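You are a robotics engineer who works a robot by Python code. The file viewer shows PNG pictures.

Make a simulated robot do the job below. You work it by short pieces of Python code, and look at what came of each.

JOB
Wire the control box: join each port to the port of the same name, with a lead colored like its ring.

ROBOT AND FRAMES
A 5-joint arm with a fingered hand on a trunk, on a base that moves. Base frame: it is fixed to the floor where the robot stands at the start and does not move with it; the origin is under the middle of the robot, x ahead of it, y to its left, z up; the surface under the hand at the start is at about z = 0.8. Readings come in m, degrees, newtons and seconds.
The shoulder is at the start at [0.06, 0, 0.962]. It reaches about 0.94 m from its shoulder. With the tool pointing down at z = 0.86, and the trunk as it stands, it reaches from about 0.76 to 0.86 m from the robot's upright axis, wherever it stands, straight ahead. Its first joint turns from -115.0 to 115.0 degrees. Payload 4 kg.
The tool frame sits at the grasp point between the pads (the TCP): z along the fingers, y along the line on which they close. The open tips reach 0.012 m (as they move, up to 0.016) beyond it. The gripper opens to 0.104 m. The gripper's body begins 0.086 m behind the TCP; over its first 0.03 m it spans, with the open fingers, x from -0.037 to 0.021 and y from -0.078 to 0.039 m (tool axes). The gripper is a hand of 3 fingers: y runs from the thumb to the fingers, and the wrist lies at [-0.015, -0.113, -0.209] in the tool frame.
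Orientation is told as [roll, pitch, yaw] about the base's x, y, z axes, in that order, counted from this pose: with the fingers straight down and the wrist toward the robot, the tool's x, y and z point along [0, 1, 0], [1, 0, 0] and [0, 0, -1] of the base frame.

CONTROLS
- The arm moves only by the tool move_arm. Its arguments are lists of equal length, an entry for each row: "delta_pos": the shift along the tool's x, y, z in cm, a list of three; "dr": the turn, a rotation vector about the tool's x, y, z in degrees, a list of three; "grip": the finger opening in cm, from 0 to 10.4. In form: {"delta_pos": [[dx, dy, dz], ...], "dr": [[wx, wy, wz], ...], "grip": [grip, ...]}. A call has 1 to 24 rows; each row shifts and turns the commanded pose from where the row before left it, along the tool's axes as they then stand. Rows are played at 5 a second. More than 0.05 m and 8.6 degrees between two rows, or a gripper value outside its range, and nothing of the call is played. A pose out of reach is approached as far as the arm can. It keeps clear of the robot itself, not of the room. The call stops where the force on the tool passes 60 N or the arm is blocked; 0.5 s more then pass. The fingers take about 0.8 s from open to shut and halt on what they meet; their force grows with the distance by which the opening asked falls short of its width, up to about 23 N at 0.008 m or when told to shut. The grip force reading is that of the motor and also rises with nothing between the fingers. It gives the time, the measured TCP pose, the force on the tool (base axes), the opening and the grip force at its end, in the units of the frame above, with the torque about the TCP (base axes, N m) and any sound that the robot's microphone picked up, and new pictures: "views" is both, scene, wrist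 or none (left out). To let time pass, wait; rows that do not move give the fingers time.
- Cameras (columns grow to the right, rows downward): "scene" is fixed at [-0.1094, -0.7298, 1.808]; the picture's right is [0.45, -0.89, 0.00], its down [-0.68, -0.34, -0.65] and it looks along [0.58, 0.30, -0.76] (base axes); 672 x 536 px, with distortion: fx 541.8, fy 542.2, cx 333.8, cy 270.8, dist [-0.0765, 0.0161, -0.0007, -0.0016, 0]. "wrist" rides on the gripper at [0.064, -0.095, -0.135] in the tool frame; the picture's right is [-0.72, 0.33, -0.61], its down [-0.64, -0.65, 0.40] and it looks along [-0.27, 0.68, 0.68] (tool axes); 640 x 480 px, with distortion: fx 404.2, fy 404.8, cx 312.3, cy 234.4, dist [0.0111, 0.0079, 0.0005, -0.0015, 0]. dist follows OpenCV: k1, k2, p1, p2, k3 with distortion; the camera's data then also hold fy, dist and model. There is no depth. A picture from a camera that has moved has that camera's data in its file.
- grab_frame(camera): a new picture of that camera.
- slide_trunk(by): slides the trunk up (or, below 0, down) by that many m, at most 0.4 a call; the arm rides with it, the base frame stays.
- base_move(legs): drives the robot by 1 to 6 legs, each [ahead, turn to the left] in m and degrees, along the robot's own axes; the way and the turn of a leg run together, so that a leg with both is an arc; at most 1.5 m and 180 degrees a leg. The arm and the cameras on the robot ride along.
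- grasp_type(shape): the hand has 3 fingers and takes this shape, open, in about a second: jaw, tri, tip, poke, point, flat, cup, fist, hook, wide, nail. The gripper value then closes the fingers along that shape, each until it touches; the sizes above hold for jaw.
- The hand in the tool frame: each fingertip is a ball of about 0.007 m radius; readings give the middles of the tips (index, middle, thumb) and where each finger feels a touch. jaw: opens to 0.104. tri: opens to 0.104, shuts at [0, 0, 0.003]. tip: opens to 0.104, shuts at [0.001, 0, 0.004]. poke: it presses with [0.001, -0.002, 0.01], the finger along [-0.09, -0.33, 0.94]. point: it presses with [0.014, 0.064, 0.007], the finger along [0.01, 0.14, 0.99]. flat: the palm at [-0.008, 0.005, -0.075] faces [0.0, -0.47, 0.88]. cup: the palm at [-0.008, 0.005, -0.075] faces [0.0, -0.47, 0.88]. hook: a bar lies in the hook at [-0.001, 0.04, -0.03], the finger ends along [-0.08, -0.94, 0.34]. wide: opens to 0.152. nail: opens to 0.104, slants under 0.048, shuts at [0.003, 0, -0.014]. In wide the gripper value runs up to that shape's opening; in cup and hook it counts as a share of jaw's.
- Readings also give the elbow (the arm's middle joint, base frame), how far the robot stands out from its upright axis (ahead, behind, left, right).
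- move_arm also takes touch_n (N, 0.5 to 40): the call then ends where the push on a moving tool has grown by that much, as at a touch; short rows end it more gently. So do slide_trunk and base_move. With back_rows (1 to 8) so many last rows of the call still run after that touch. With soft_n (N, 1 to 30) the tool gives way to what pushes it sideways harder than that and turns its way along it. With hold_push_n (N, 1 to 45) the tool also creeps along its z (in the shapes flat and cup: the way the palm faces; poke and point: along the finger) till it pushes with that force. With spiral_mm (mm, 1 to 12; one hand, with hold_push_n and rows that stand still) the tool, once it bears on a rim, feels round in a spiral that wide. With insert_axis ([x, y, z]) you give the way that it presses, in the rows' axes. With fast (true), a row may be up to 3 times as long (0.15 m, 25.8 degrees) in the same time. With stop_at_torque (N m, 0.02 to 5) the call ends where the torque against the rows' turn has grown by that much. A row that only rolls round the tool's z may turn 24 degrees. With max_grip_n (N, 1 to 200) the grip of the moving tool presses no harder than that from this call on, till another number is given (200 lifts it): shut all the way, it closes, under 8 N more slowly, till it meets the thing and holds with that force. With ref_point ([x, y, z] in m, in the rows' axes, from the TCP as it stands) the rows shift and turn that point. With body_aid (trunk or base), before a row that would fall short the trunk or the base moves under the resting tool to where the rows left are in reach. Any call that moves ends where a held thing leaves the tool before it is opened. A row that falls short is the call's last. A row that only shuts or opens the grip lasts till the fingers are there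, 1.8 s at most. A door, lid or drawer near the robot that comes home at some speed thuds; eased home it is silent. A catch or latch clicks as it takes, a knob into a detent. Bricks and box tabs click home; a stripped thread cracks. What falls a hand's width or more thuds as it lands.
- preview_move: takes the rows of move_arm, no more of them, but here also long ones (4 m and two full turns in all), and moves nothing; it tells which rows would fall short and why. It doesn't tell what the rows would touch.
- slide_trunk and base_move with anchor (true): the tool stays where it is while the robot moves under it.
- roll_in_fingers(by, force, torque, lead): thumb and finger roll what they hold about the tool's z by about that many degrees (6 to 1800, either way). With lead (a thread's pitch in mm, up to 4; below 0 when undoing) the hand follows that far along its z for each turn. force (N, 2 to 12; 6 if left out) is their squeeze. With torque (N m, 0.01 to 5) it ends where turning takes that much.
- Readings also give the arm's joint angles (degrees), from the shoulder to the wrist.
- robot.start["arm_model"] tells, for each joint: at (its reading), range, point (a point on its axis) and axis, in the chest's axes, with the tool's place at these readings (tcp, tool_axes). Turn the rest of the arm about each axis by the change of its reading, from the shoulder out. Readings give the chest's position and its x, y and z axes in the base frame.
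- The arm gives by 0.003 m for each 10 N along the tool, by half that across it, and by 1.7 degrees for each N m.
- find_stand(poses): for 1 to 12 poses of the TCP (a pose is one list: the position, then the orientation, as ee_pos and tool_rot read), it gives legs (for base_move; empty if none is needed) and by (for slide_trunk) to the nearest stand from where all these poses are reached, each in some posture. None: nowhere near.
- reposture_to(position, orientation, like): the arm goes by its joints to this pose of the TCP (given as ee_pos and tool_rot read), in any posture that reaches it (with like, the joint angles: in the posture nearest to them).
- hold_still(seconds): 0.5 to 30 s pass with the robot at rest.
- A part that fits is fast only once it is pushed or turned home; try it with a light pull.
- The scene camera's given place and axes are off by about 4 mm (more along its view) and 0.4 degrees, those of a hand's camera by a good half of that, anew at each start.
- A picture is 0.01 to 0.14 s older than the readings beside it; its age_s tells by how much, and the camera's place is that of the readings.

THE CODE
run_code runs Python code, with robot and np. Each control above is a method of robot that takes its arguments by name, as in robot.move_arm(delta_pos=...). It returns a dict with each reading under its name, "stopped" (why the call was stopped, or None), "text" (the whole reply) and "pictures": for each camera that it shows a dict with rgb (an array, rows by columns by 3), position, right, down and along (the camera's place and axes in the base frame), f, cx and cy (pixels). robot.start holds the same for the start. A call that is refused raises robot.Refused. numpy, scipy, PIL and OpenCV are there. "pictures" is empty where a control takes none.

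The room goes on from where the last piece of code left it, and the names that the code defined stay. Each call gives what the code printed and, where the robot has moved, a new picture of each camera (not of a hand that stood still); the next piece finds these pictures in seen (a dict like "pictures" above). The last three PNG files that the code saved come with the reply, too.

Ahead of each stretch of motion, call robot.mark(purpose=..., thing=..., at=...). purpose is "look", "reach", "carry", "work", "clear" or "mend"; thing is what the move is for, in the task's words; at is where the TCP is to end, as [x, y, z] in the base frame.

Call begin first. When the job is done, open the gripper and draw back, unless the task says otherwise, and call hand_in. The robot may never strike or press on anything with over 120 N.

Request:
begin()

```text
The code runs in /workdir/runs/start0.
time: 0.0
ee_pos: [0.5858, -0.3347, 1.2033]
tool_rot: [0.2, 0.1, -34.2]
force: [-0.6, -0.6, -0.7]
moment: [0.02, 0.01, -0.01]
gripper_width: 0.1036
finger_force: 0.0
shape: jaw
fingertips: [[0.0063, 0.0579, 0.0032], [-0.0119, 0.059, 0.0034], [-0.0003, -0.0592, 0.0027]]
joint angles: [34.0, 28.9, 0.0, 38.4, 0.0, 75.7, 0.3]
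elbow: [0.2251, -0.1087, 1.2419]
trunk travel left (down, up): [-0.475, 0.515]
robot x, y, heading: [-0.0016, -0.0029, -0.0]
stands out: [0.648, 0.286, 0.326, 0.395]
chest position: [-0.0009, -0.0011, 0.9631]
chest axes: [[1.0, 0.0, 0.0], [0.0, 1.0, 0.0], [0.0, 0.0, 1.0]]
at 0 s; pictures: scene, wrist
```

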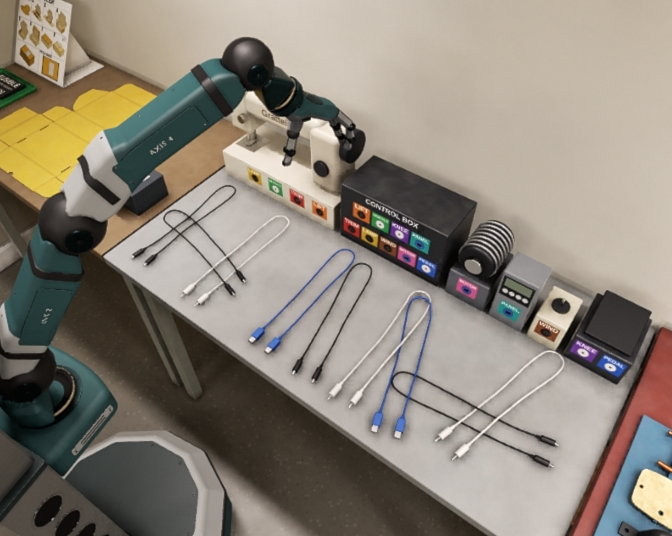

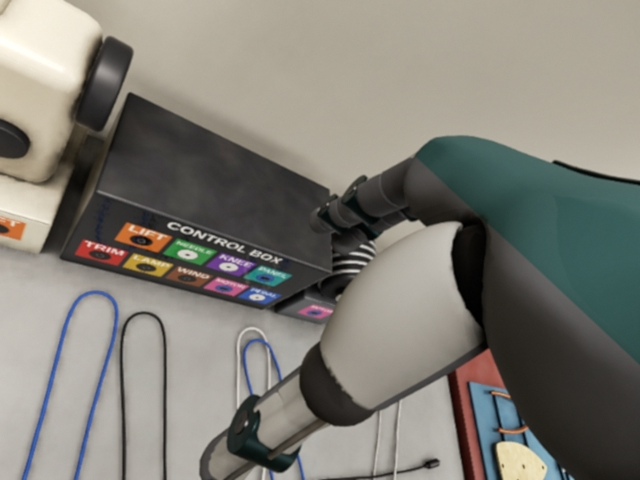

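```python
import numpy as np, cv2
from PIL import Image
print(robot.start.keys())
for k,v in robot.start.items():
    if k!='pictures': print(k, v)
for c,p in robot.start['pictures'].items():
    print(c,{k:v for k,v in p.items() if k!='rgb'})
s=robot.start['pictures']['scene']['rgb']
Image.fromarray(s).save('s0.png')
def crop(im,x0,y0,x1,y1,k,name):
    c=im[y0:y1,x0:x1]
    c=cv2.resize(c,None,fx=k,fy=k,interpolation=cv2.INTER_CUBIC)
    Image.fromarray(c).save(name)
crop(s,210,130,460,300,5,'a.png')
crop(s,430,210,660,400,5,'b.png')
w=robot.start['pictures']['wrist']['rgb']
crop(w,0,190,350,340,4,'c.png')
```

```text
dict_keys(['stopped', 'text', 'time', 'ee_pos', 'tool_rot', 'force', 'moment', 'gripper_width', 'finger_force', 'shape', 'fingertips', 'joint angles', 'elbow', 'trunk travel left (down, up)', 'robot x, y, heading', 'stands out', 'chest position', 'chest axes', 'pictures', 'arm_model'])
stopped None
text time: 0.0
ee_pos: [0.5858, -0.3347, 1.2033]
tool_rot: [0.2, 0.1, -34.2]
force: [-0.6, -0.6, -0.7]
moment: [0.02, 0.01, -0.01]
gripper_width: 0.1036
finger_force: 0.0
shape: jaw
fingertips: [[0.0063, 0.0579, 0.0032], [-0.0119, 0.059, 0.0034], [-0.0003, -0.0592, 0.0027]]
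joint angles: [34.0, 28.9, 0.0, 38.4, 0.0, 75.7, 0.3]
elbow: [0.2251, -0.1087, 1.2419]
trunk travel left (down, up): [-0.475, 0.515]
robot x, y, heading: [-0.0016, -0.0029, -0.0]
stands out: [0.648, 0.286, 0.326, 0.395]
chest position: [-0.0009, -0.0011, 0.9631]
chest axes: [[1.0, 0.0, 0.0], [0.0, 1.0, 0.0], [0.0, 0.0, 1.0]]
time 0.0
ee_pos [0.5858, -0.3347, 1.2033]
tool_rot [0.2, 0.1, -34.2]
force [-0.6, -0.6, -0.7]
moment [0.02, 0.01, -0.01]
gripper_width 0.1036
finger_force 0.0
shape jaw
fingertips [[0.0063, 0.0579, 0.0032], [-0.0119, 0.059, 0.0034], [-0.0003, -0.0592, 0.0027]]
joint angles [34.0, 28.9, 0.0, 38.4, 0.0, 75.7, 0.3]
elbow [0.2251, -0.1087, 1.2419]
trunk travel left (down, up) [-0.475, 0.515]
robot x, y, heading [-0.0016, -0.0029, -0.0]
stands out [0.648, 0.286, 0.326, 0.395]
chest position [-0.0009, -0.0011, 0.9631]
chest axes [[1.0, 0.0, 0.0], [0.0, 1.0, 0.0], [0.0, 0.0, 1.0]]
arm_model {'at': [33.96, 28.95, 0.0, 38.4, 0.0, 75.66, 0.34], 'range': [[-112.0, 112.0], [-18.0, 155.0], [0.0, 0.0], [2.0, 147.0], [0.0, 0.0], [-115.0, 115.0], [-172.0, 172.0]], 'point': [[0.06, 0.0, -0.0999], [0.06, 0.0, 0.0001], [0.1008, -0.0275, 0.0892], [0.2233, -0.11, 0.279], [0.2982, -0.1605, 0.3572], [0.4828, -0.2848, 0.4501], [0.5177, -0.3083, 0.3942]], 'axis': [[0.0, 0.0, -1.0], [0.5587, 0.8294, 0.0], [0.0, 0.0, 0.0], [0.5587, 0.8294, 0.0], [0.0, 0.0, 0.0], [0.5587, 0.8294, 0.0], [0.4992, -0.3362, -0.7986]], 'slides': [False, False, False, False, False, False, False], 'tcp': [0.5855, -0.3355, 0.2409], 'tool_axes': [[0.5626, 0.8267, 0.0036], [0.8268, -0.5626, 0.0], [0.002, 0.0029, -1.0]]}
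scene {'position': array([-0.1094, -0.7298,  1.808 ]), 'right': array([ 0.453 , -0.8915,  0.    ]), 'down': array([-0.6764, -0.3437, -0.6515]), 'along': array([ 0.5808,  0.2951, -0.7587]), 'f': 541.8, 'cx': 333.8, 'cy': 270.8, 'fy': 542.2, 'dist': array([-0.0765,  0.0161, -0.0007, -0.0016,  0.    ]), 'model': 'radial', 'age_s': 0.107}
wrist {'position': array([ 0.5444, -0.2305,  1.3388]), 'right': array([-0.1364, -0.7804,  0.6103]), 'down': array([-0.8995, -0.1605, -0.4063]), 'along': array([ 0.4151, -0.6043, -0.6801]), 'f': 404.2, 'cx': 312.3, 'cy': 234.4, 'fy': 404.8, 'dist': array([ 0.0111,  0.0079,  0.0005, -0.0015,  0.    ]), 'model': 'radial', 'age_s': 0.118}
at 0 s; pictures: a.png, b.png, c.png
```

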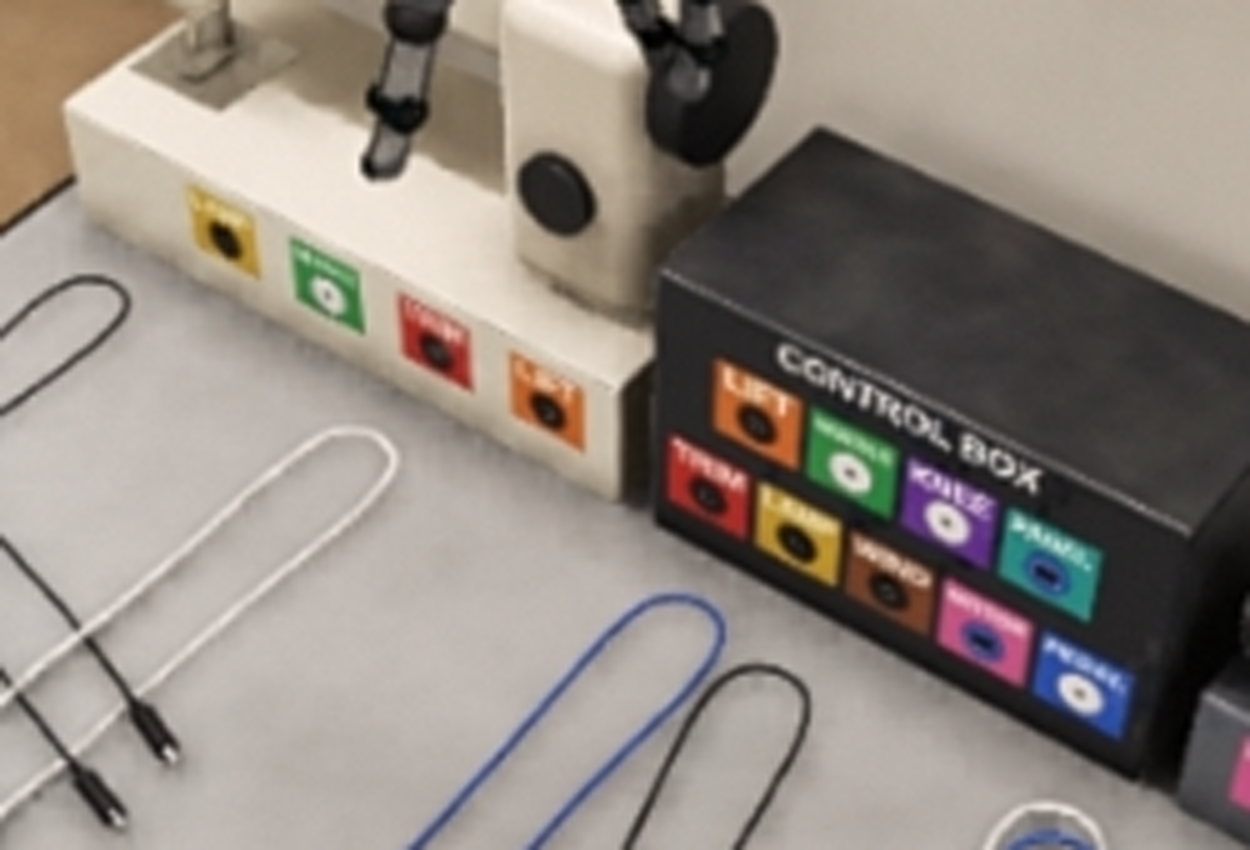

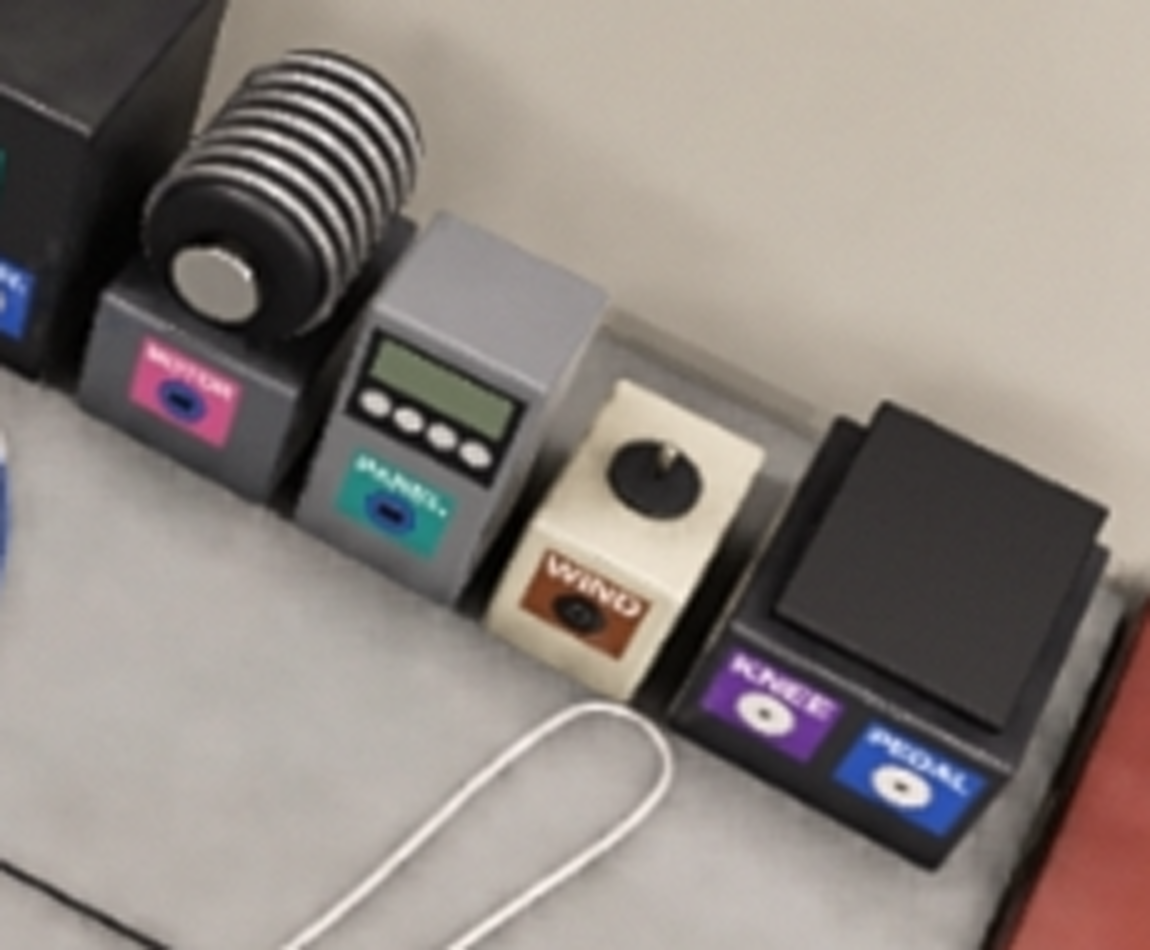

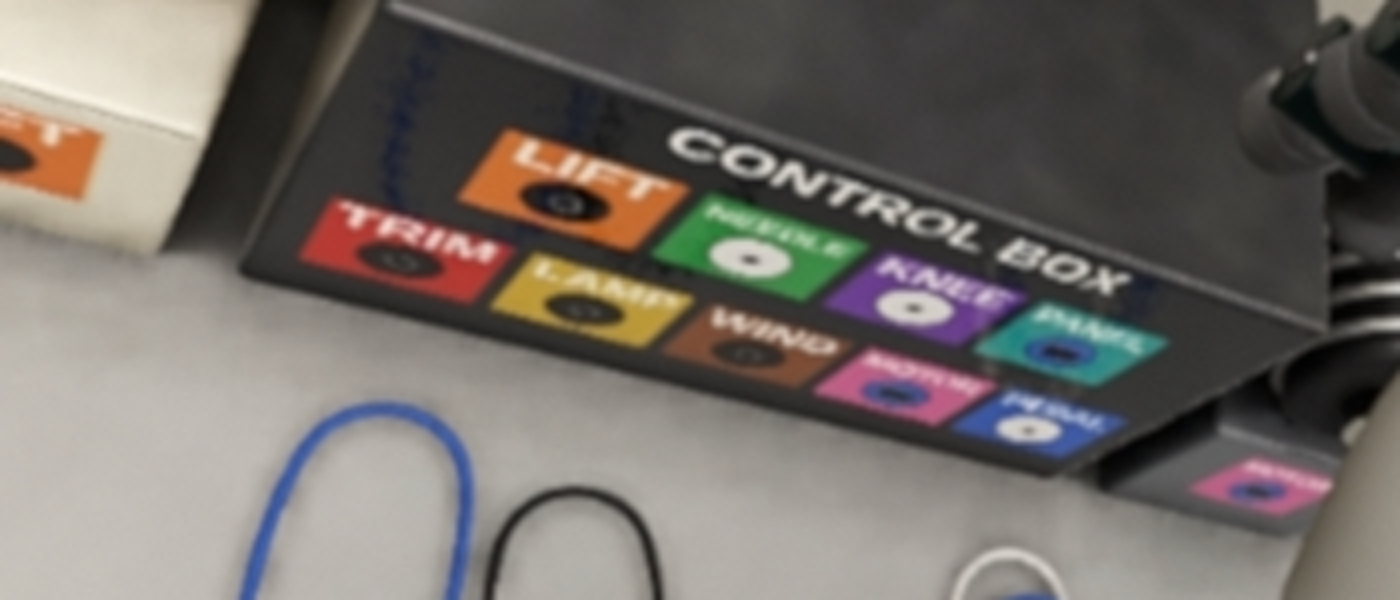

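```python
def avg(cam,n=6):
    ps=[robot.grab_frame(camera=cam) for _ in range(n)]
    ps=[p['pictures'][cam] if 'pictures' in p else p for p in ps]
    P=dict(ps[-1]); P['rgb']=np.clip(np.mean([p['rgb'].astype(float) for p in ps],0)+.5,0,255).astype(np.uint8)
    return P
S0=avg('scene',8); W0=avg('wrist',6)
s=S0['rgb']
crop(s,110,170,310,320,6,'a.png')
crop(s,235,235,455,455,5,'b.png')
crop(s,370,330,590,490,6,'c.png')
print(robot.grab_frame(camera='scene')['text'])
```

```text
taken
at 0 s; pictures: a.png, b.png, c.png
```

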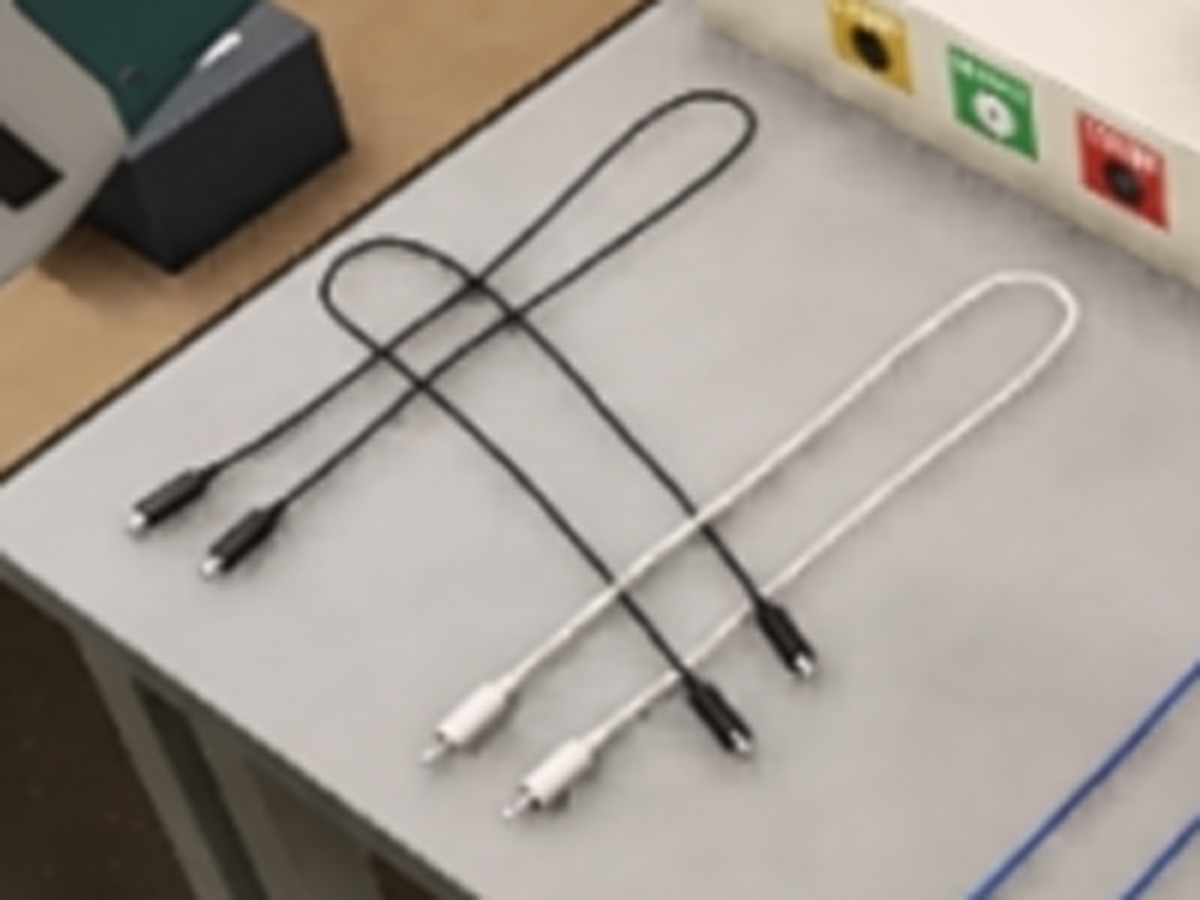

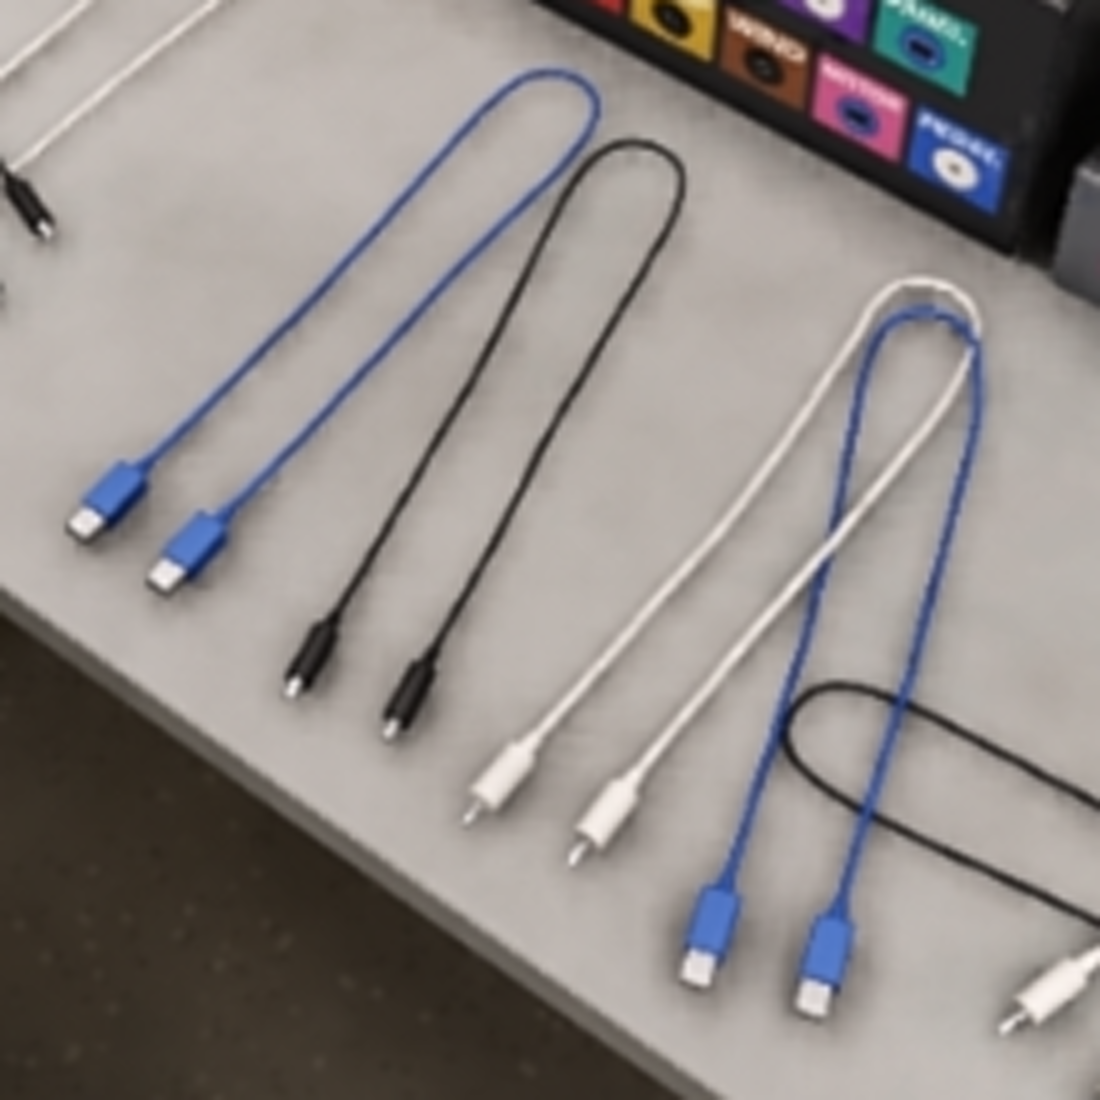

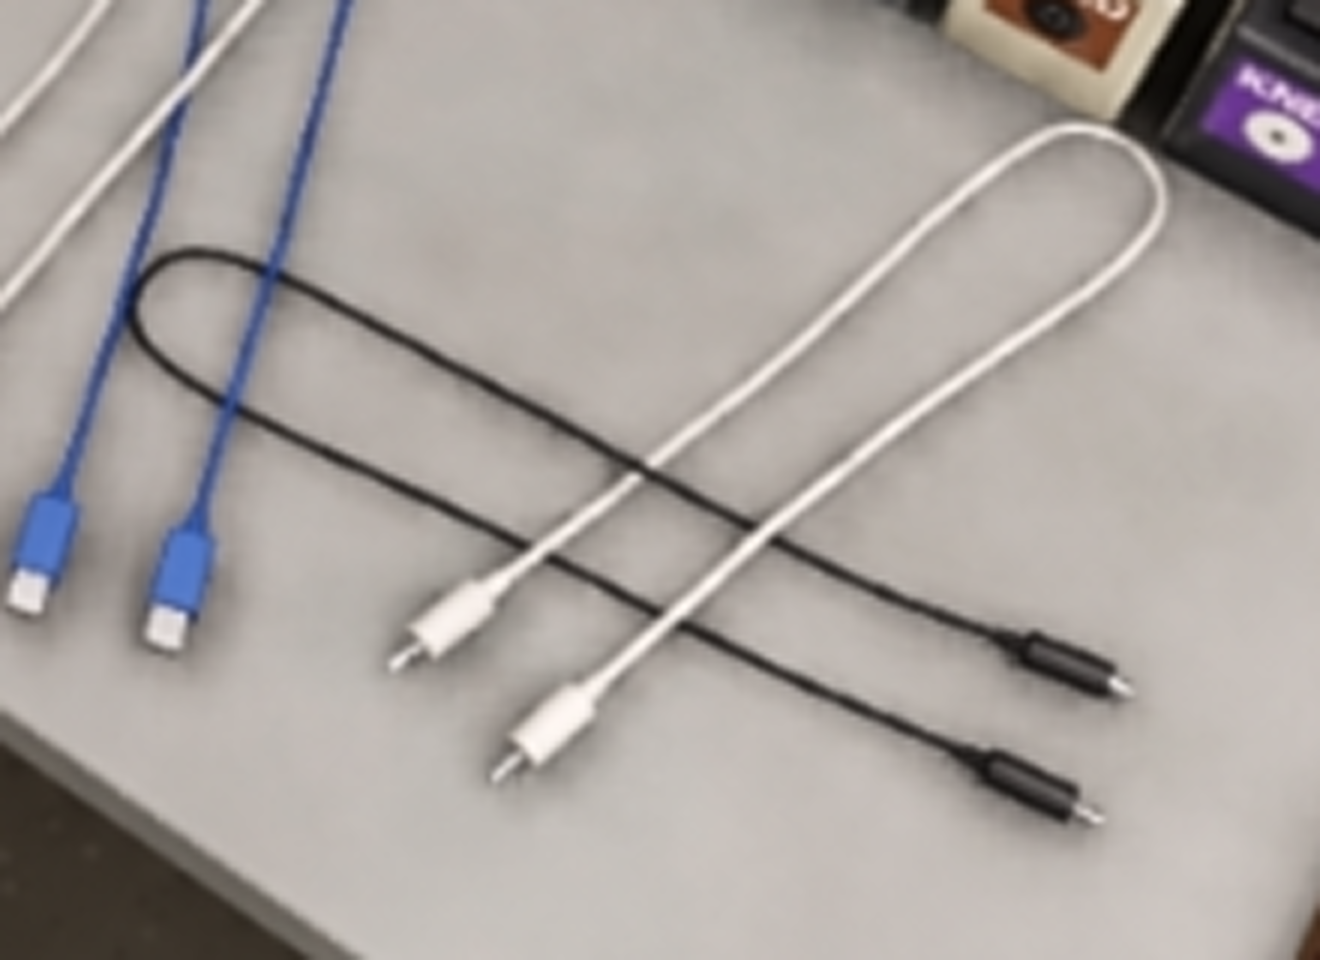

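```python
from scipy.spatial.transform import Rotation as Rot
def KD(P): return np.array([[P['f'],0,P['cx']],[0,P['fy'],P['cy']],[0,0,1.]]), np.array(P['dist'],float)
def CR(P):
    M=np.array([P['right'],P['down'],P['along']],float)
    u,_,vt=np.linalg.svd(M); return u@vt
def proj(P,X):
    X=np.atleast_2d(np.array(X,float)); K,D=KD(P)
    c=(X-P['position'])@CR(P).T
    x=c[:,0]/c[:,2]; y=c[:,1]/c[:,2]; r2=x*x+y*y
    k1,k2,p1,p2,k3=D
    f=1+k1*r2+k2*r2*r2+k3*r2**3
    xd=x*f+2*p1*x*y+p2*(r2+2*x*x); yd=y*f+p1*(r2+2*y*y)+2*p2*x*y
    return np.c_[K[0,0]*xd+K[0,2],K[1,1]*yd+K[1,2]]
def ray(P,uv):
    K,D=KD(P); n=cv2.undistortPoints(np.array(uv,float).reshape(1,1,2),K,D).ravel()
    d=CR(P).T@np.array([n[0],n[1],1.]); return d/np.linalg.norm(d)
def onz(P,uv,z):
    d=ray(P,uv); o=np.array(P['position']); return o+d*(z-o[2])/d[2]
def onplane(P,uv,p0,n):
    d=ray(P,uv); o=np.array(P['position']); return o+d*((np.array(p0)-o)@n)/(d@n)
def tri(obs):
    A=np.zeros((3,3));b=np.zeros(3)
    for P,uv in obs:
        d=ray(P,uv);M=np.eye(3)-np.outer(d,d);A+=M;b+=M@np.array(P['position'])
    X=np.linalg.solve(A,b)
    return X,[np.round(proj(P,X)[0]-uv,1) for P,uv in obs]
def ortho(P,o,u,v,w,h,res):
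    U,V=np.meshgrid(np.arange(int(w/res))*res,np.arange(int(h/res))*res)
    X=np.array(o)+U.reshape(-1,1)*np.array(u)+V.reshape(-1,1)*np.array(v)
    uv=proj(P,X).astype(np.float32).reshape(U.shape+(2,))
    return cv2.remap(P['rgb'],uv[...,0],uv[...,1],cv2.INTER_CUBIC)
def top(P,z=0.8,x1=1.05,y1=0.25,w=1.45,h=0.85,res=0.001,name='top.png',grid=0.1):
    im=ortho(P,[x1,y1,z],[0,-1,0],[-1,0,0],w,h,res).copy()
    if grid:
      for y in np.arange(np.floor(y1/grid)*grid,y1-w,-grid):
        c=int((y1-y)/res); cv2.line(im,(c,0),(c,12),(255,0,0),1); cv2.putText(im,'%.2f'%y,(c+2,22),0,0.4,(255,0,0),1)
      for x in np.arange(np.floor(x1/grid)*grid,x1-h,-grid):
        r=int((x1-x)/res); cv2.line(im,(0,r),(12,r),(255,0,0),1); cv2.putText(im,'%.2f'%x,(14,r+4),0,0.4,(255,0,0),1)
    Image.fromarray(im).save(name); return im
top(S0,x1=1.1,y1=0.4,w=1.6,h=0.95)
def cp(x,y,x0,y0,k): return np.array([x0+(x+.5)/k-.5,y0+(y+.5)/k-.5])
sc={'LIFT':(757,424),'NEEDLE':(850,472),'KNEE':(946,521),'PANEL':(1047,574),'TRIM':(709,494),'LAMP':(797,541),'WIND':(888,589),'MOTOR':(983,640),'PEDAL':(1080,692)}
wc={'LIFT':(565,202),'NEEDLE':(749,260),'KNEE':(913,308),'PANEL':(1060,352),'TRIM':(400,261),'LAMP':(585,310),'WIND':(748,354),'MOTOR':(895,394),'PEDAL':(1028,430)}
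for k in sc:
    X,e=tri([(S0,cp(*sc[k],210,130,5)),(W0,cp(*wc[k],0,190,4))]); print(k,X.round(4),e)
print(tri([(S0,cp(182,402,430,210,5)),(W0,cp(1258,490,0,190,4))]))
print(tri([(S0,cp(657,518,210,130,5)),(W0,cp(243,268,0,190,4))]))
print(tri([(S0,cp(1138,778,210,130,5)),(W0,cp(1052,477,0,190,4))]))
print(tri([(S0,cp(665,270,210,130,5)),(W0,cp(388,6,0,190,4))]))
print(tri([(S0,cp(1192,532,210,130,5)),(W0,cp(1327,330,0,190,4))]))
print(tri([(S0,cp(617,500,210,130,5)),(W0,cp(158,253,0,190,4))]))
```

```text
LIFT [ 0.7562 -0.3583  0.9145] [array([-1.6,  1.4]), array([ 3.2, -3.5])]
NEEDLE [ 0.7463 -0.4111  0.9143] [array([-1.7,  1.5]), array([ 2.9, -3.5])]
KNEE [ 0.7372 -0.4639  0.9143] [array([-1.6,  1.5]), array([ 2.4, -3.2])]
PANEL [ 0.7283 -0.5176  0.9131] [array([-1.5,  1.5]), array([ 2.1, -2.9])]
TRIM [ 0.7602 -0.3317  0.852 ] [array([-1.9,  1.3]), array([ 3.8, -3.6])]
LAMP [ 0.751  -0.3845  0.8516] [array([-1.8,  1.3]), array([ 3.1, -3.3])]
WIND [ 0.7419 -0.4371  0.8511] [array([-1.8,  1.4]), array([ 2.8, -3.3])]
MOTOR [ 0.7329 -0.4904  0.8499] [array([-1.7,  1.5]), array([ 2.5, -3.1])]
PEDAL [ 0.7235 -0.5435  0.8495] [array([-1.7,  1.5]), array([ 2.2, -2.9])]
(array([ 0.70550412, -0.64958834,  0.84783207]), [array([-1.4,  1.4]), array([ 1.5, -2.3])])
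(array([ 0.76966035, -0.29820227,  0.81137623]), [array([-2. ,  1.2]), array([ 4.3, -3.5])])
(array([ 0.72003526, -0.57921004,  0.80865206]), [array([-1.9,  1.7]), array([ 2.3, -3.1])])
(array([ 0.7723433 , -0.29988613,  0.97384177]), [array([-2. ,  1.8]), array([ 4.7, -4.9])])
(array([ 0.71982414, -0.57978097,  0.97660542]), [array([-1.4,  1.7]), array([ 2., -3.])])
(array([ 0.76904978, -0.27603812,  0.81561202]), [array([-1.8,  1. ]), array([ 4. , -3.1])])
at 0 s; pictures: top.png
```

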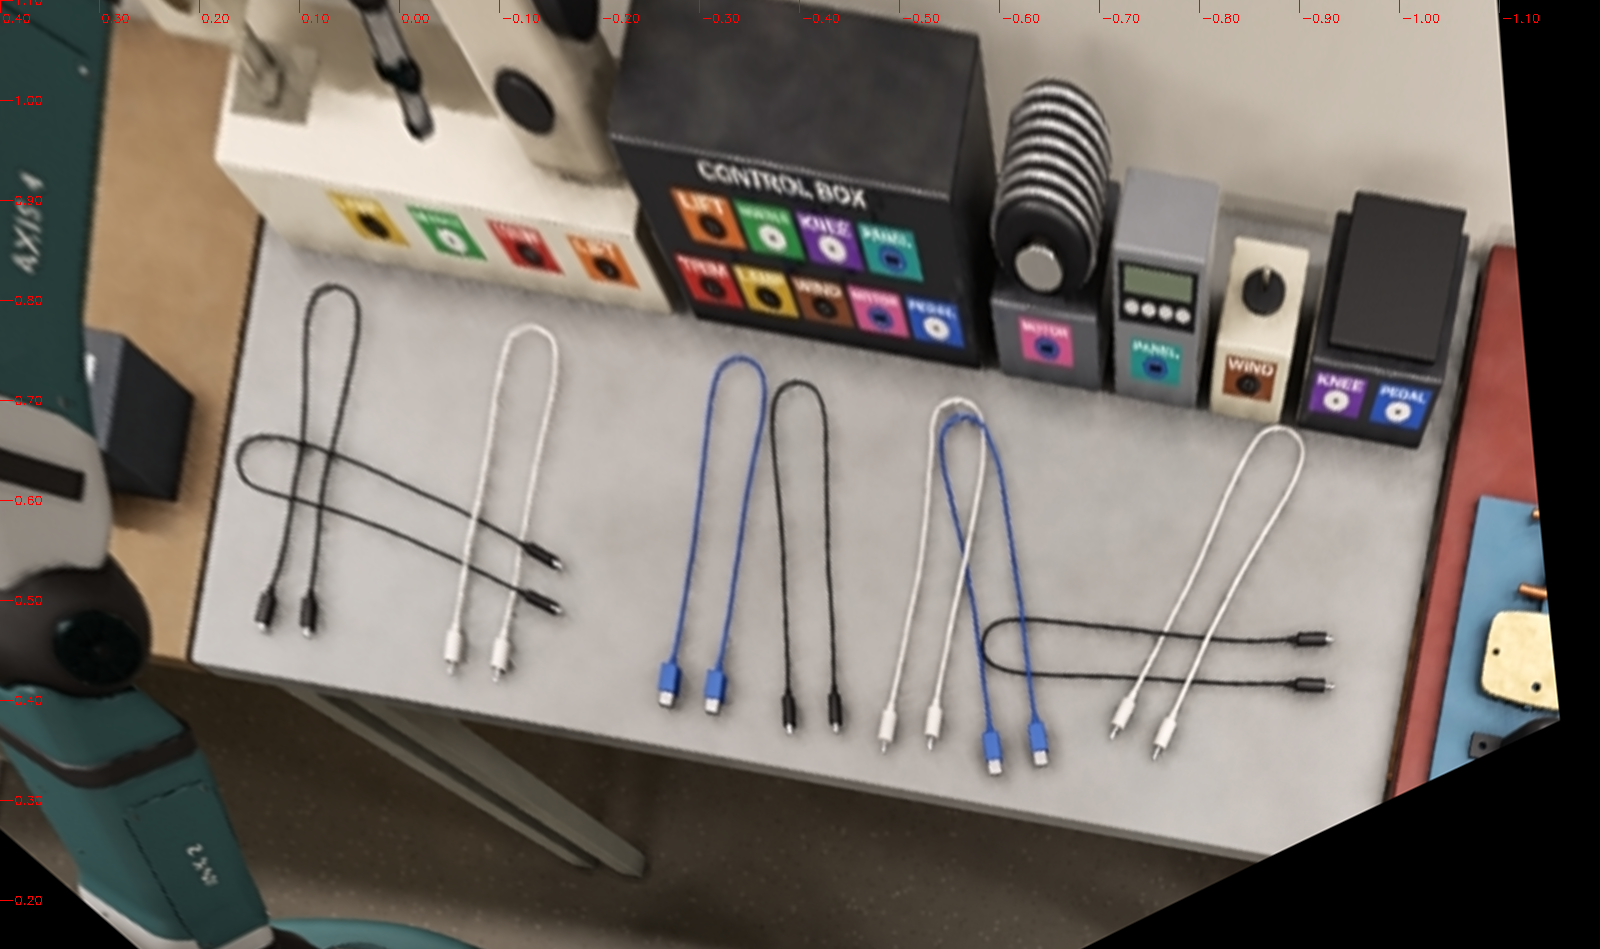

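```python
import time
def gam(im,g=0.6): return (255*(im/255.)**g).astype(np.uint8)
crop(gam(s),0,230,336,536,4,'a.png')
crop(s,230,60,400,190,7,'b.png')
for uv in [(197,398),(180,385)]: print(onz(S0,uv,0).round(3))
for z in [0.1,0.2,0.3]:
    print(z,[onz(S0,uv,z)[:2].round(3).tolist() for uv in [(115,432),(160,431),(200,447),(225,485),(230,520)]])
print([m for m in dir(robot) if not m.startswith('_')])
```

```text
[ 0.495  0.143 -0.   ]
[0.51  0.232 0.   ]
0.1 [[0.23, 0.266], [0.304, 0.133], [0.321, -0.02], [0.254, -0.163], [0.173, -0.236]]
0.2 [[0.21, 0.207], [0.28, 0.082], [0.296, -0.061], [0.233, -0.196], [0.156, -0.265]]
0.3 [[0.19, 0.149], [0.256, 0.032], [0.27, -0.103], [0.212, -0.229], [0.14, -0.294]]
['Refused', 'start']
at 0 s; pictures: a.png, b.png
```

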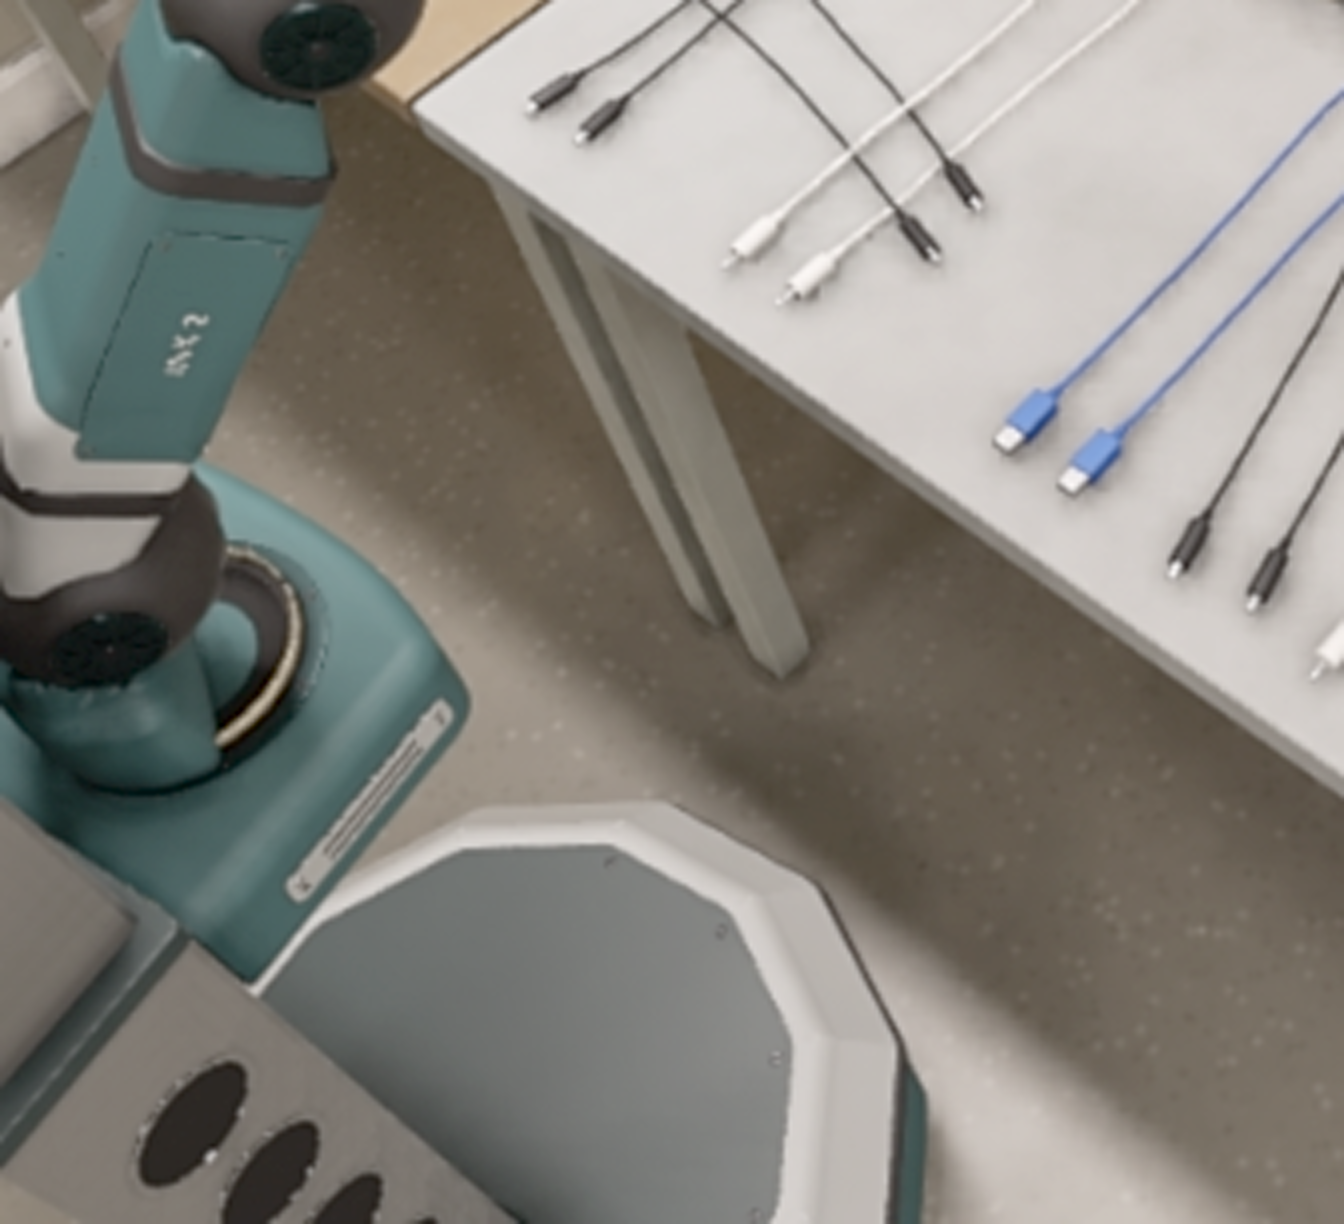

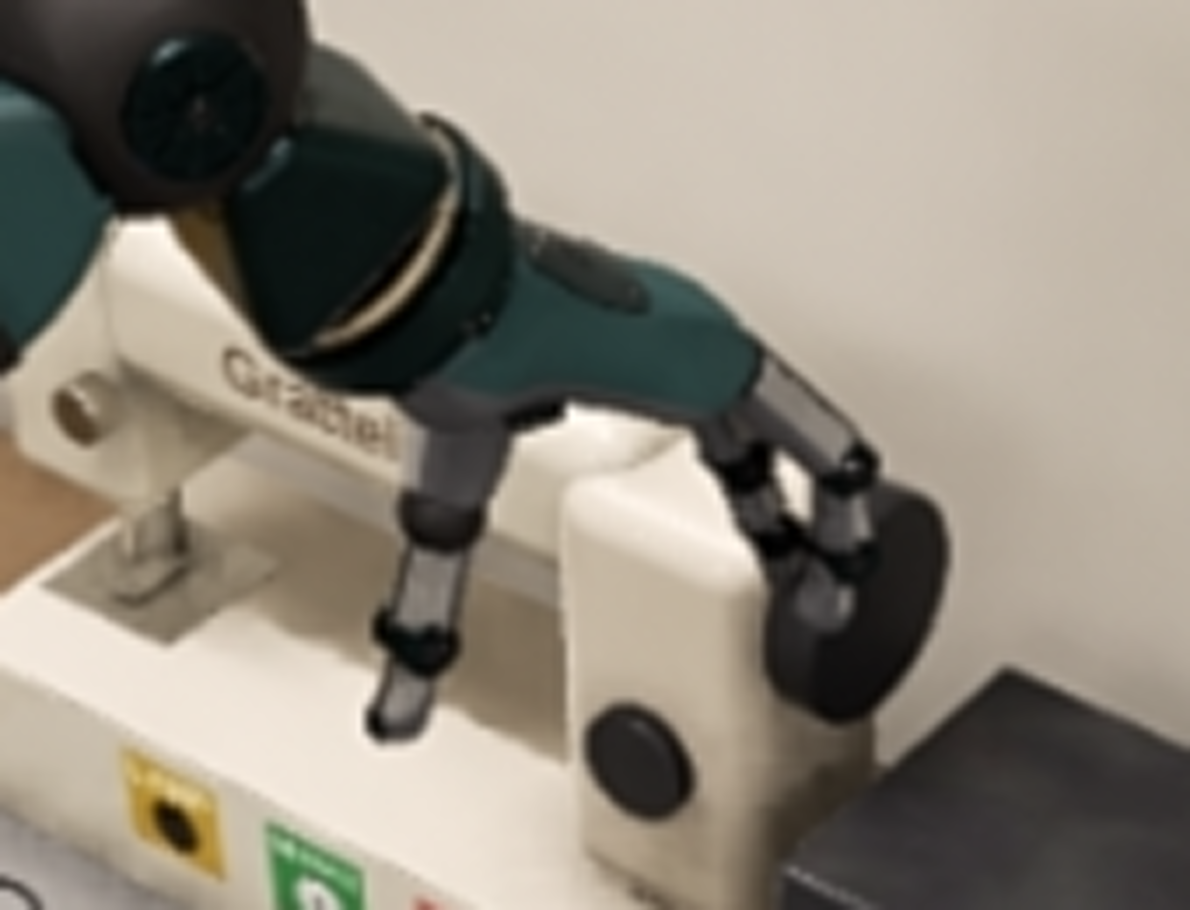

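```python
lib=r'''
from scipy.optimize import least_squares
np.set_printoptions(suppress=True,precision=4,linewidth=160)
AM=robot.start['arm_model']; JI=[0,1,3,5,6]
Q0=np.array(AM['at'])[JI]; QP=np.array(AM['point'])[JI]; QA=np.array(AM['axis'],float)[JI]; QA/=np.linalg.norm(QA,axis=1)[:,None]
QR=np.array(AM['range'])[JI]
def orth(M):
    u,_,vt=np.linalg.svd(M); return u@vt
RT0=orth(np.array(AM['tool_axes']).T); PT0=np.array(AM['tcp'])
R0=np.array([[0,1,0],[1,0,0],[0,0,-1.]]).T
def unit(v): v=np.array(v,float); return v/np.linalg.norm(v)
def rod(a,t):
    K=np.array([[0,-a[2],a[1]],[a[2],0,-a[0]],[-a[1],a[0],0]]); return np.eye(3)+np.sin(t)*K+(1-np.cos(t))*K@K
def Rz(d): return rod([0,0,1.],np.radians(d))
def rpy2R(r): return Rot.from_euler('xyz',r,degrees=True).as_matrix()@R0
def R2rpy(R): return Rot.from_matrix(R@R0.T).as_euler('xyz',degrees=True)
def rv(R): return np.degrees(Rot.from_matrix(R).as_rotvec())
def fk(q,B,full=False):
    # B=(x,y,z,heading)
    R=Rz(B[3]); t=np.array(B[:3],float); pts=[]
    for i in range(5):
        pts.append(R@QP[i]+t)
        Ri=rod(QA[i],np.radians(q[i]-Q0[i])); t=t+R@(QP[i]-Ri@QP[i]); R=R@Ri
    if full: return R@PT0+t,R@RT0,np.array(pts)
    return R@PT0+t,R@RT0
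RAX=RT0.T@QA[4]
TH=-9.8; N=Rz(TH)@[1,0,0.]; V=Rz(TH)@[0,1,0.]; UP=np.array([0,0,1.])
def T(u,v,z=0): return N*u+V*v+UP*z
def UV(p): p=np.r_[p,0][:3]; return np.array([p@N,p@V,p[2]])
def shoulder(B): return np.array(B[:3])+Rz(B[3])@[0.06,0,0]
WT=RT0.T@(QP[3]-PT0)
def solve(res,q0):
    r=least_squares(res,np.clip(q0,QR[:,0]+.01,QR[:,1]-.01),bounds=(QR[:,0],QR[:,1]),xtol=1e-10,ftol=1e-10)
    return r.x,np.linalg.norm(r.fun)
def ik_axis(B,p,a,at,q0,pt=np.zeros(3)):
    def res(q):
        P,R=fk(q,B); return np.r_[(P+R@pt-p)*1000,(R@at-a)*100]
    return solve(res,q0)
def ik_pose(B,p,Rw,q0,w=1.):
    def res(q):
        P,R=fk(q,B); return np.r_[(P-p)*1000,rv(R@Rw.T)*w]
    return solve(res,q0)
def ik_pr(B,p,pitch,roll,q0,pt=np.zeros(3)):
    def res(q):
        P,R=fk(q,B); return np.r_[(P+R@pt-p)*1000,q[1]+q[2]+q[3]-pitch,q[4]-roll]
    return solve(res,q0)
def pit(q): return q[1]+q[2]+q[3]
def graspR(a,phi,hand=1,tau=0):
    a=unit(a); f=np.radians(phi); dn=unit(-UP-a*(-UP@a))
    z=np.cos(f)*dn+np.sin(f)*a; x=hand*(np.cos(f)*a-np.sin(f)*dn); y=np.cross(z,x)
    R=np.c_[x,y,z]
    s=np.sign(np.cross(a,y)@dn)
    return rod(a,np.radians(tau)*s)@R
def ik_any(B,p,R):
    # closed seed then refine; returns q, orientation error
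    w=p+R@WT; d=w-shoulder(B); yaw=np.degrees(np.arctan2(d[1],d[0])); rad=Rz(yaw)@[1,0,0.]
    q1=(B[3]-yaw+180)%360-180; r=R@RAX; pitch=np.degrees(np.arctan2(r@rad,r[2]))%360
    L1,L2=0.342,0.357; D=np.linalg.norm(d); c=np.clip((D*D-L1*L1-L2*L2)/(2*L1*L2),-1,.999); q3=np.degrees(np.arccos(c))
    q2=np.degrees(np.arctan2(np.hypot(d[0],d[1]),d[2]))-q3/2
    q=np.array([q1,q2,q3,pitch-q2-q3,0]); _,R1=fk(q,B); M=R1.T@R
    e=unit(np.cross(RAX,[1,0,0])); e2=M@e; q[4]=np.degrees(np.arctan2(np.cross(e,e2)@RAX,e@e2))
    return ik_pose(B,p,R,q)
def hd(a): return np.degrees(np.arctan2(a[1],a[0]))
def dirv(h): return Rz(h)@[1,0,0.]
'''
open('lib1.py','w').write(lib); exec(lib)
print(RAX,WT,pit(Q0))
# plug list from top view (base frame): body centre, heading
def tp(c,r): return np.array([1.1-r*0.001,0.4-c*0.001,0.8])
for phi in [25,35,45,50]:
  for tau in [0,8]:
    a=dirv(182);p=np.array([0.39,-0.389,0.807]);R=graspR(a,phi,1,tau);r=R@RAX;w=p+R@WT
    h=unit([r[0],r[1],0]); 
    out=[]
    for D in [0.5,0.55,0.6,0.64]:
        sh=w+h*D
        for z in [1.15,1.25,1.35]:
            B=[*(sh-Rz(-70)@[0.06,0,0])[:2],z,-70]
            q,e=ik_any(B,p,R)
            if e<0.5: out.append((D,z,UV(sh)[:2].round(3).tolist(),q.round(0).tolist()))
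    print(phi,tau,'wrist',UV(w)); 
    for o in out: print('   ',o)
```

```text
[0.0001 0.6018 0.7986] [-0.0151 -0.1134 -0.2093] 143.01
25 0 wrist [ 0.5737 -0.4071  0.9903]
    (0.5, 1.15, [0.245, -0.03], [-11.0, 59.0, 95.0, 70.0, -142.0])
    (0.5, 1.25, [0.245, -0.03], [-11.0, 74.0, 85.0, 65.0, -142.0])
    (0.5, 1.35, [0.245, -0.03], [-11.0, 91.0, 68.0, 65.0, -142.0])
    (0.55, 1.15, [0.212, 0.007], [-11.0, 64.0, 82.0, 77.0, -142.0])
    (0.55, 1.25, [0.212, 0.007], [-11.0, 79.0, 71.0, 74.0, -142.0])
    (0.55, 1.35, [0.212, 0.007], [-11.0, 97.0, 52.0, 75.0, -142.0])
    (0.6, 1.15, [0.179, 0.045], [-11.0, 71.0, 67.0, 86.0, -142.0])
    (0.6, 1.25, [0.179, 0.045], [-11.0, 86.0, 53.0, 84.0, -142.0])
    (0.6, 1.35, [0.179, 0.045], [-11.0, 115.0, 12.0, 96.0, -142.0])
    (0.64, 1.15, [0.153, 0.075], [-11.0, 78.0, 50.0, 95.0, -142.0])
    (0.64, 1.25, [0.153, 0.075], [-11.0, 97.0, 29.0, 97.0, -142.0])
25 8 wrist [ 0.5683 -0.381   1.0043]
    (0.5, 1.15, [0.208, -0.034], [-16.0, 57.0, 96.0, 64.0, -136.0])
    (0.5, 1.25, [0.208, -0.034], [-16.0, 72.0, 86.0, 59.0, -136.0])
    (0.5, 1.35, [0.208, -0.034], [-16.0, 88.0, 71.0, 57.0, -136.0])
    (0.55, 1.15, [0.172, 0.0], [-16.0, 62.0, 83.0, 71.0, -136.0])
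    (0.55, 1.25, [0.172, 0.0], [-16.0, 77.0, 73.0, 67.0, -136.0])
    (0.55, 1.35, [0.172, 0.0], [-16.0, 94.0, 55.0, 68.0, -136.0])
    (0.6, 1.15, [0.136, 0.035], [-16.0, 69.0, 68.0, 80.0, -136.0])
    (0.6, 1.25, [0.136, 0.035], [-16.0, 84.0, 56.0, 77.0, -136.0])
    (0.6, 1.35, [0.136, 0.035], [-16.0, 106.0, 27.0, 84.0, -136.0])
    (0.64, 1.15, [0.107, 0.063], [-16.0, 76.0, 52.0, 89.0, -136.0])
    (0.64, 1.25, [0.107, 0.063], [-16.0, 94.0, 34.0, 89.0, -136.0])
35 0 wrist [ 0.6033 -0.4009  0.9697]
    (0.5, 1.15, [0.226, -0.073], [-19.0, 62.0, 93.0, 74.0, -131.0])
    (0.5, 1.25, [0.226, -0.073], [-19.0, 77.0, 82.0, 70.0, -131.0])
    (0.5, 1.35, [0.226, -0.073], [-19.0, 95.0, 64.0, 71.0, -131.0])
    (0.55, 1.15, [0.188, -0.041], [-19.0, 67.0, 80.0, 82.0, -131.0])
    (0.55, 1.25, [0.188, -0.041], [-19.0, 82.0, 68.0, 79.0, -131.0])
    (0.55, 1.35, [0.188, -0.041], [-19.0, 101.0, 46.0, 82.0, -131.0])
    (0.6, 1.15, [0.15, -0.008], [-19.0, 74.0, 65.0, 91.0, -131.0])
    (0.6, 1.25, [0.15, -0.008], [-19.0, 90.0, 49.0, 90.0, -131.0])
    (0.64, 1.15, [0.12, 0.018], [-19.0, 81.0, 48.0, 100.0, -131.0])
    (0.64, 1.25, [0.12, 0.018], [-19.0, 107.0, 12.0, 109.0, -131.0])
35 8 wrist [ 0.5985 -0.3776  0.9839]
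    (0.5, 1.15, [0.194, -0.084], [-24.0, 60.0, 94.0, 69.0, -124.0])
    (0.5, 1.25, [0.194, -0.084], [-24.0, 75.0, 84.0, 64.0, -124.0])
    (0.5, 1.35, [0.194, -0.084], [-24.0, 92.0, 67.0, 64.0, -124.0])
    (0.55, 1.15, [0.153, -0.054], [-24.0, 65.0, 81.0, 76.0, -124.0])
    (0.55, 1.25, [0.153, -0.054], [-24.0, 80.0, 70.0, 73.0, -124.0])
    (0.55, 1.35, [0.153, -0.054], [-24.0, 98.0, 50.0, 75.0, -124.0])
    (0.6, 1.15, [0.113, -0.025], [-24.0, 72.0, 66.0, 85.0, -124.0])
    (0.6, 1.25, [0.113, -0.025], [-24.0, 87.0, 52.0, 84.0, -124.0])
    (0.64, 1.15, [0.081, -0.002], [-24.0, 79.0, 50.0, 94.0, -124.0])
    (0.64, 1.25, [0.081, -0.002], [-24.0, 99.0, 26.0, 98.0, -124.0])
45 0 wrist [ 0.629  -0.3955  0.9443]
    (0.5, 1.15, [0.22, -0.109], [-25.0, 66.0, 91.0, 79.0, -121.0])
    (0.5, 1.25, [0.22, -0.109], [-25.0, 81.0, 78.0, 76.0, -121.0])
    (0.5, 1.35, [0.22, -0.109], [-25.0, 100.0, 58.0, 78.0, -121.0])
    (0.55, 1.15, [0.179, -0.08], [-25.0, 71.0, 78.0, 87.0, -121.0])
    (0.55, 1.25, [0.179, -0.08], [-25.0, 87.0, 64.0, 86.0, -121.0])
    (0.55, 1.35, [0.179, -0.08], [-25.0, 108.0, 36.0, 92.0, -121.0])
    (0.6, 1.15, [0.138, -0.051], [-25.0, 77.0, 62.0, 97.0, -121.0])
    (0.6, 1.25, [0.138, -0.051], [-25.0, 95.0, 43.0, 98.0, -121.0])
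    (0.64, 1.15, [0.105, -0.028], [-25.0, 86.0, 43.0, 107.0, -121.0])
45 8 wrist [ 0.6249 -0.3757  0.9587]
    (0.5, 1.15, [0.195, -0.121], [-29.0, 64.0, 92.0, 74.0, -114.0])
    (0.5, 1.25, [0.195, -0.121], [-29.0, 79.0, 80.0, 71.0, -114.0])
    (0.5, 1.35, [0.195, -0.121], [-29.0, 97.0, 61.0, 72.0, -114.0])
    (0.55, 1.15, [0.152, -0.095], [-30.0, 69.0, 79.0, 82.0, -114.0])
    (0.55, 1.25, [0.152, -0.095], [-30.0, 84.0, 66.0, 80.0, -114.0])
    (0.55, 1.35, [0.152, -0.095], [-30.0, 104.0, 42.0, 84.0, -114.0])
    (0.6, 1.15, [0.109, -0.069], [-30.0, 75.0, 63.0, 91.0, -114.0])
    (0.6, 1.25, [0.109, -0.069], [-30.0, 92.0, 47.0, 91.0, -114.0])
    (0.64, 1.15, [0.075, -0.049], [-30.0, 83.0, 46.0, 101.0, -114.0])
50 0 wrist [ 0.6401 -0.3932  0.9299]
    (0.5, 1.15, [0.22, -0.123], [-27.0, 68.0, 89.0, 82.0, -117.0])
    (0.5, 1.25, [0.22, -0.123], [-27.0, 84.0, 76.0, 80.0, -117.0])
    (0.5, 1.35, [0.22, -0.123], [-27.0, 103.0, 54.0, 83.0, -117.0])
    (0.55, 1.15, [0.177, -0.096], [-27.0, 73.0, 76.0, 90.0, -117.0])
    (0.55, 1.25, [0.177, -0.096], [-27.0, 89.0, 61.0, 89.0, -117.0])
    (0.55, 1.35, [0.177, -0.096], [-27.0, 114.0, 27.0, 98.0, -117.0])
    (0.6, 1.15, [0.135, -0.069], [-27.0, 80.0, 60.0, 100.0, -117.0])
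    (0.6, 1.25, [0.135, -0.069], [-27.0, 99.0, 38.0, 102.0, -117.0])
    (0.64, 1.15, [0.102, -0.047], [-27.0, 88.0, 41.0, 110.0, -117.0])
50 8 wrist [ 0.6364 -0.3754  0.9445]
    (0.5, 1.15, [0.198, -0.134], [-31.0, 66.0, 91.0, 77.0, -110.0])
    (0.5, 1.25, [0.198, -0.134], [-31.0, 81.0, 78.0, 74.0, -110.0])
    (0.5, 1.35, [0.198, -0.134], [-31.0, 100.0, 58.0, 76.0, -110.0])
    (0.55, 1.15, [0.154, -0.11], [-31.0, 71.0, 78.0, 85.0, -110.0])
    (0.55, 1.25, [0.154, -0.11], [-31.0, 87.0, 64.0, 84.0, -110.0])
    (0.55, 1.35, [0.154, -0.11], [-31.0, 108.0, 36.0, 90.0, -110.0])
    (0.6, 1.15, [0.111, -0.086], [-31.0, 77.0, 62.0, 95.0, -110.0])
    (0.6, 1.25, [0.111, -0.086], [-31.0, 95.0, 43.0, 96.0, -110.0])
    (0.64, 1.15, [0.076, -0.067], [-31.0, 86.0, 44.0, 105.0, -110.0])
at 0 s; pictures: none, as the robot has not moved
```

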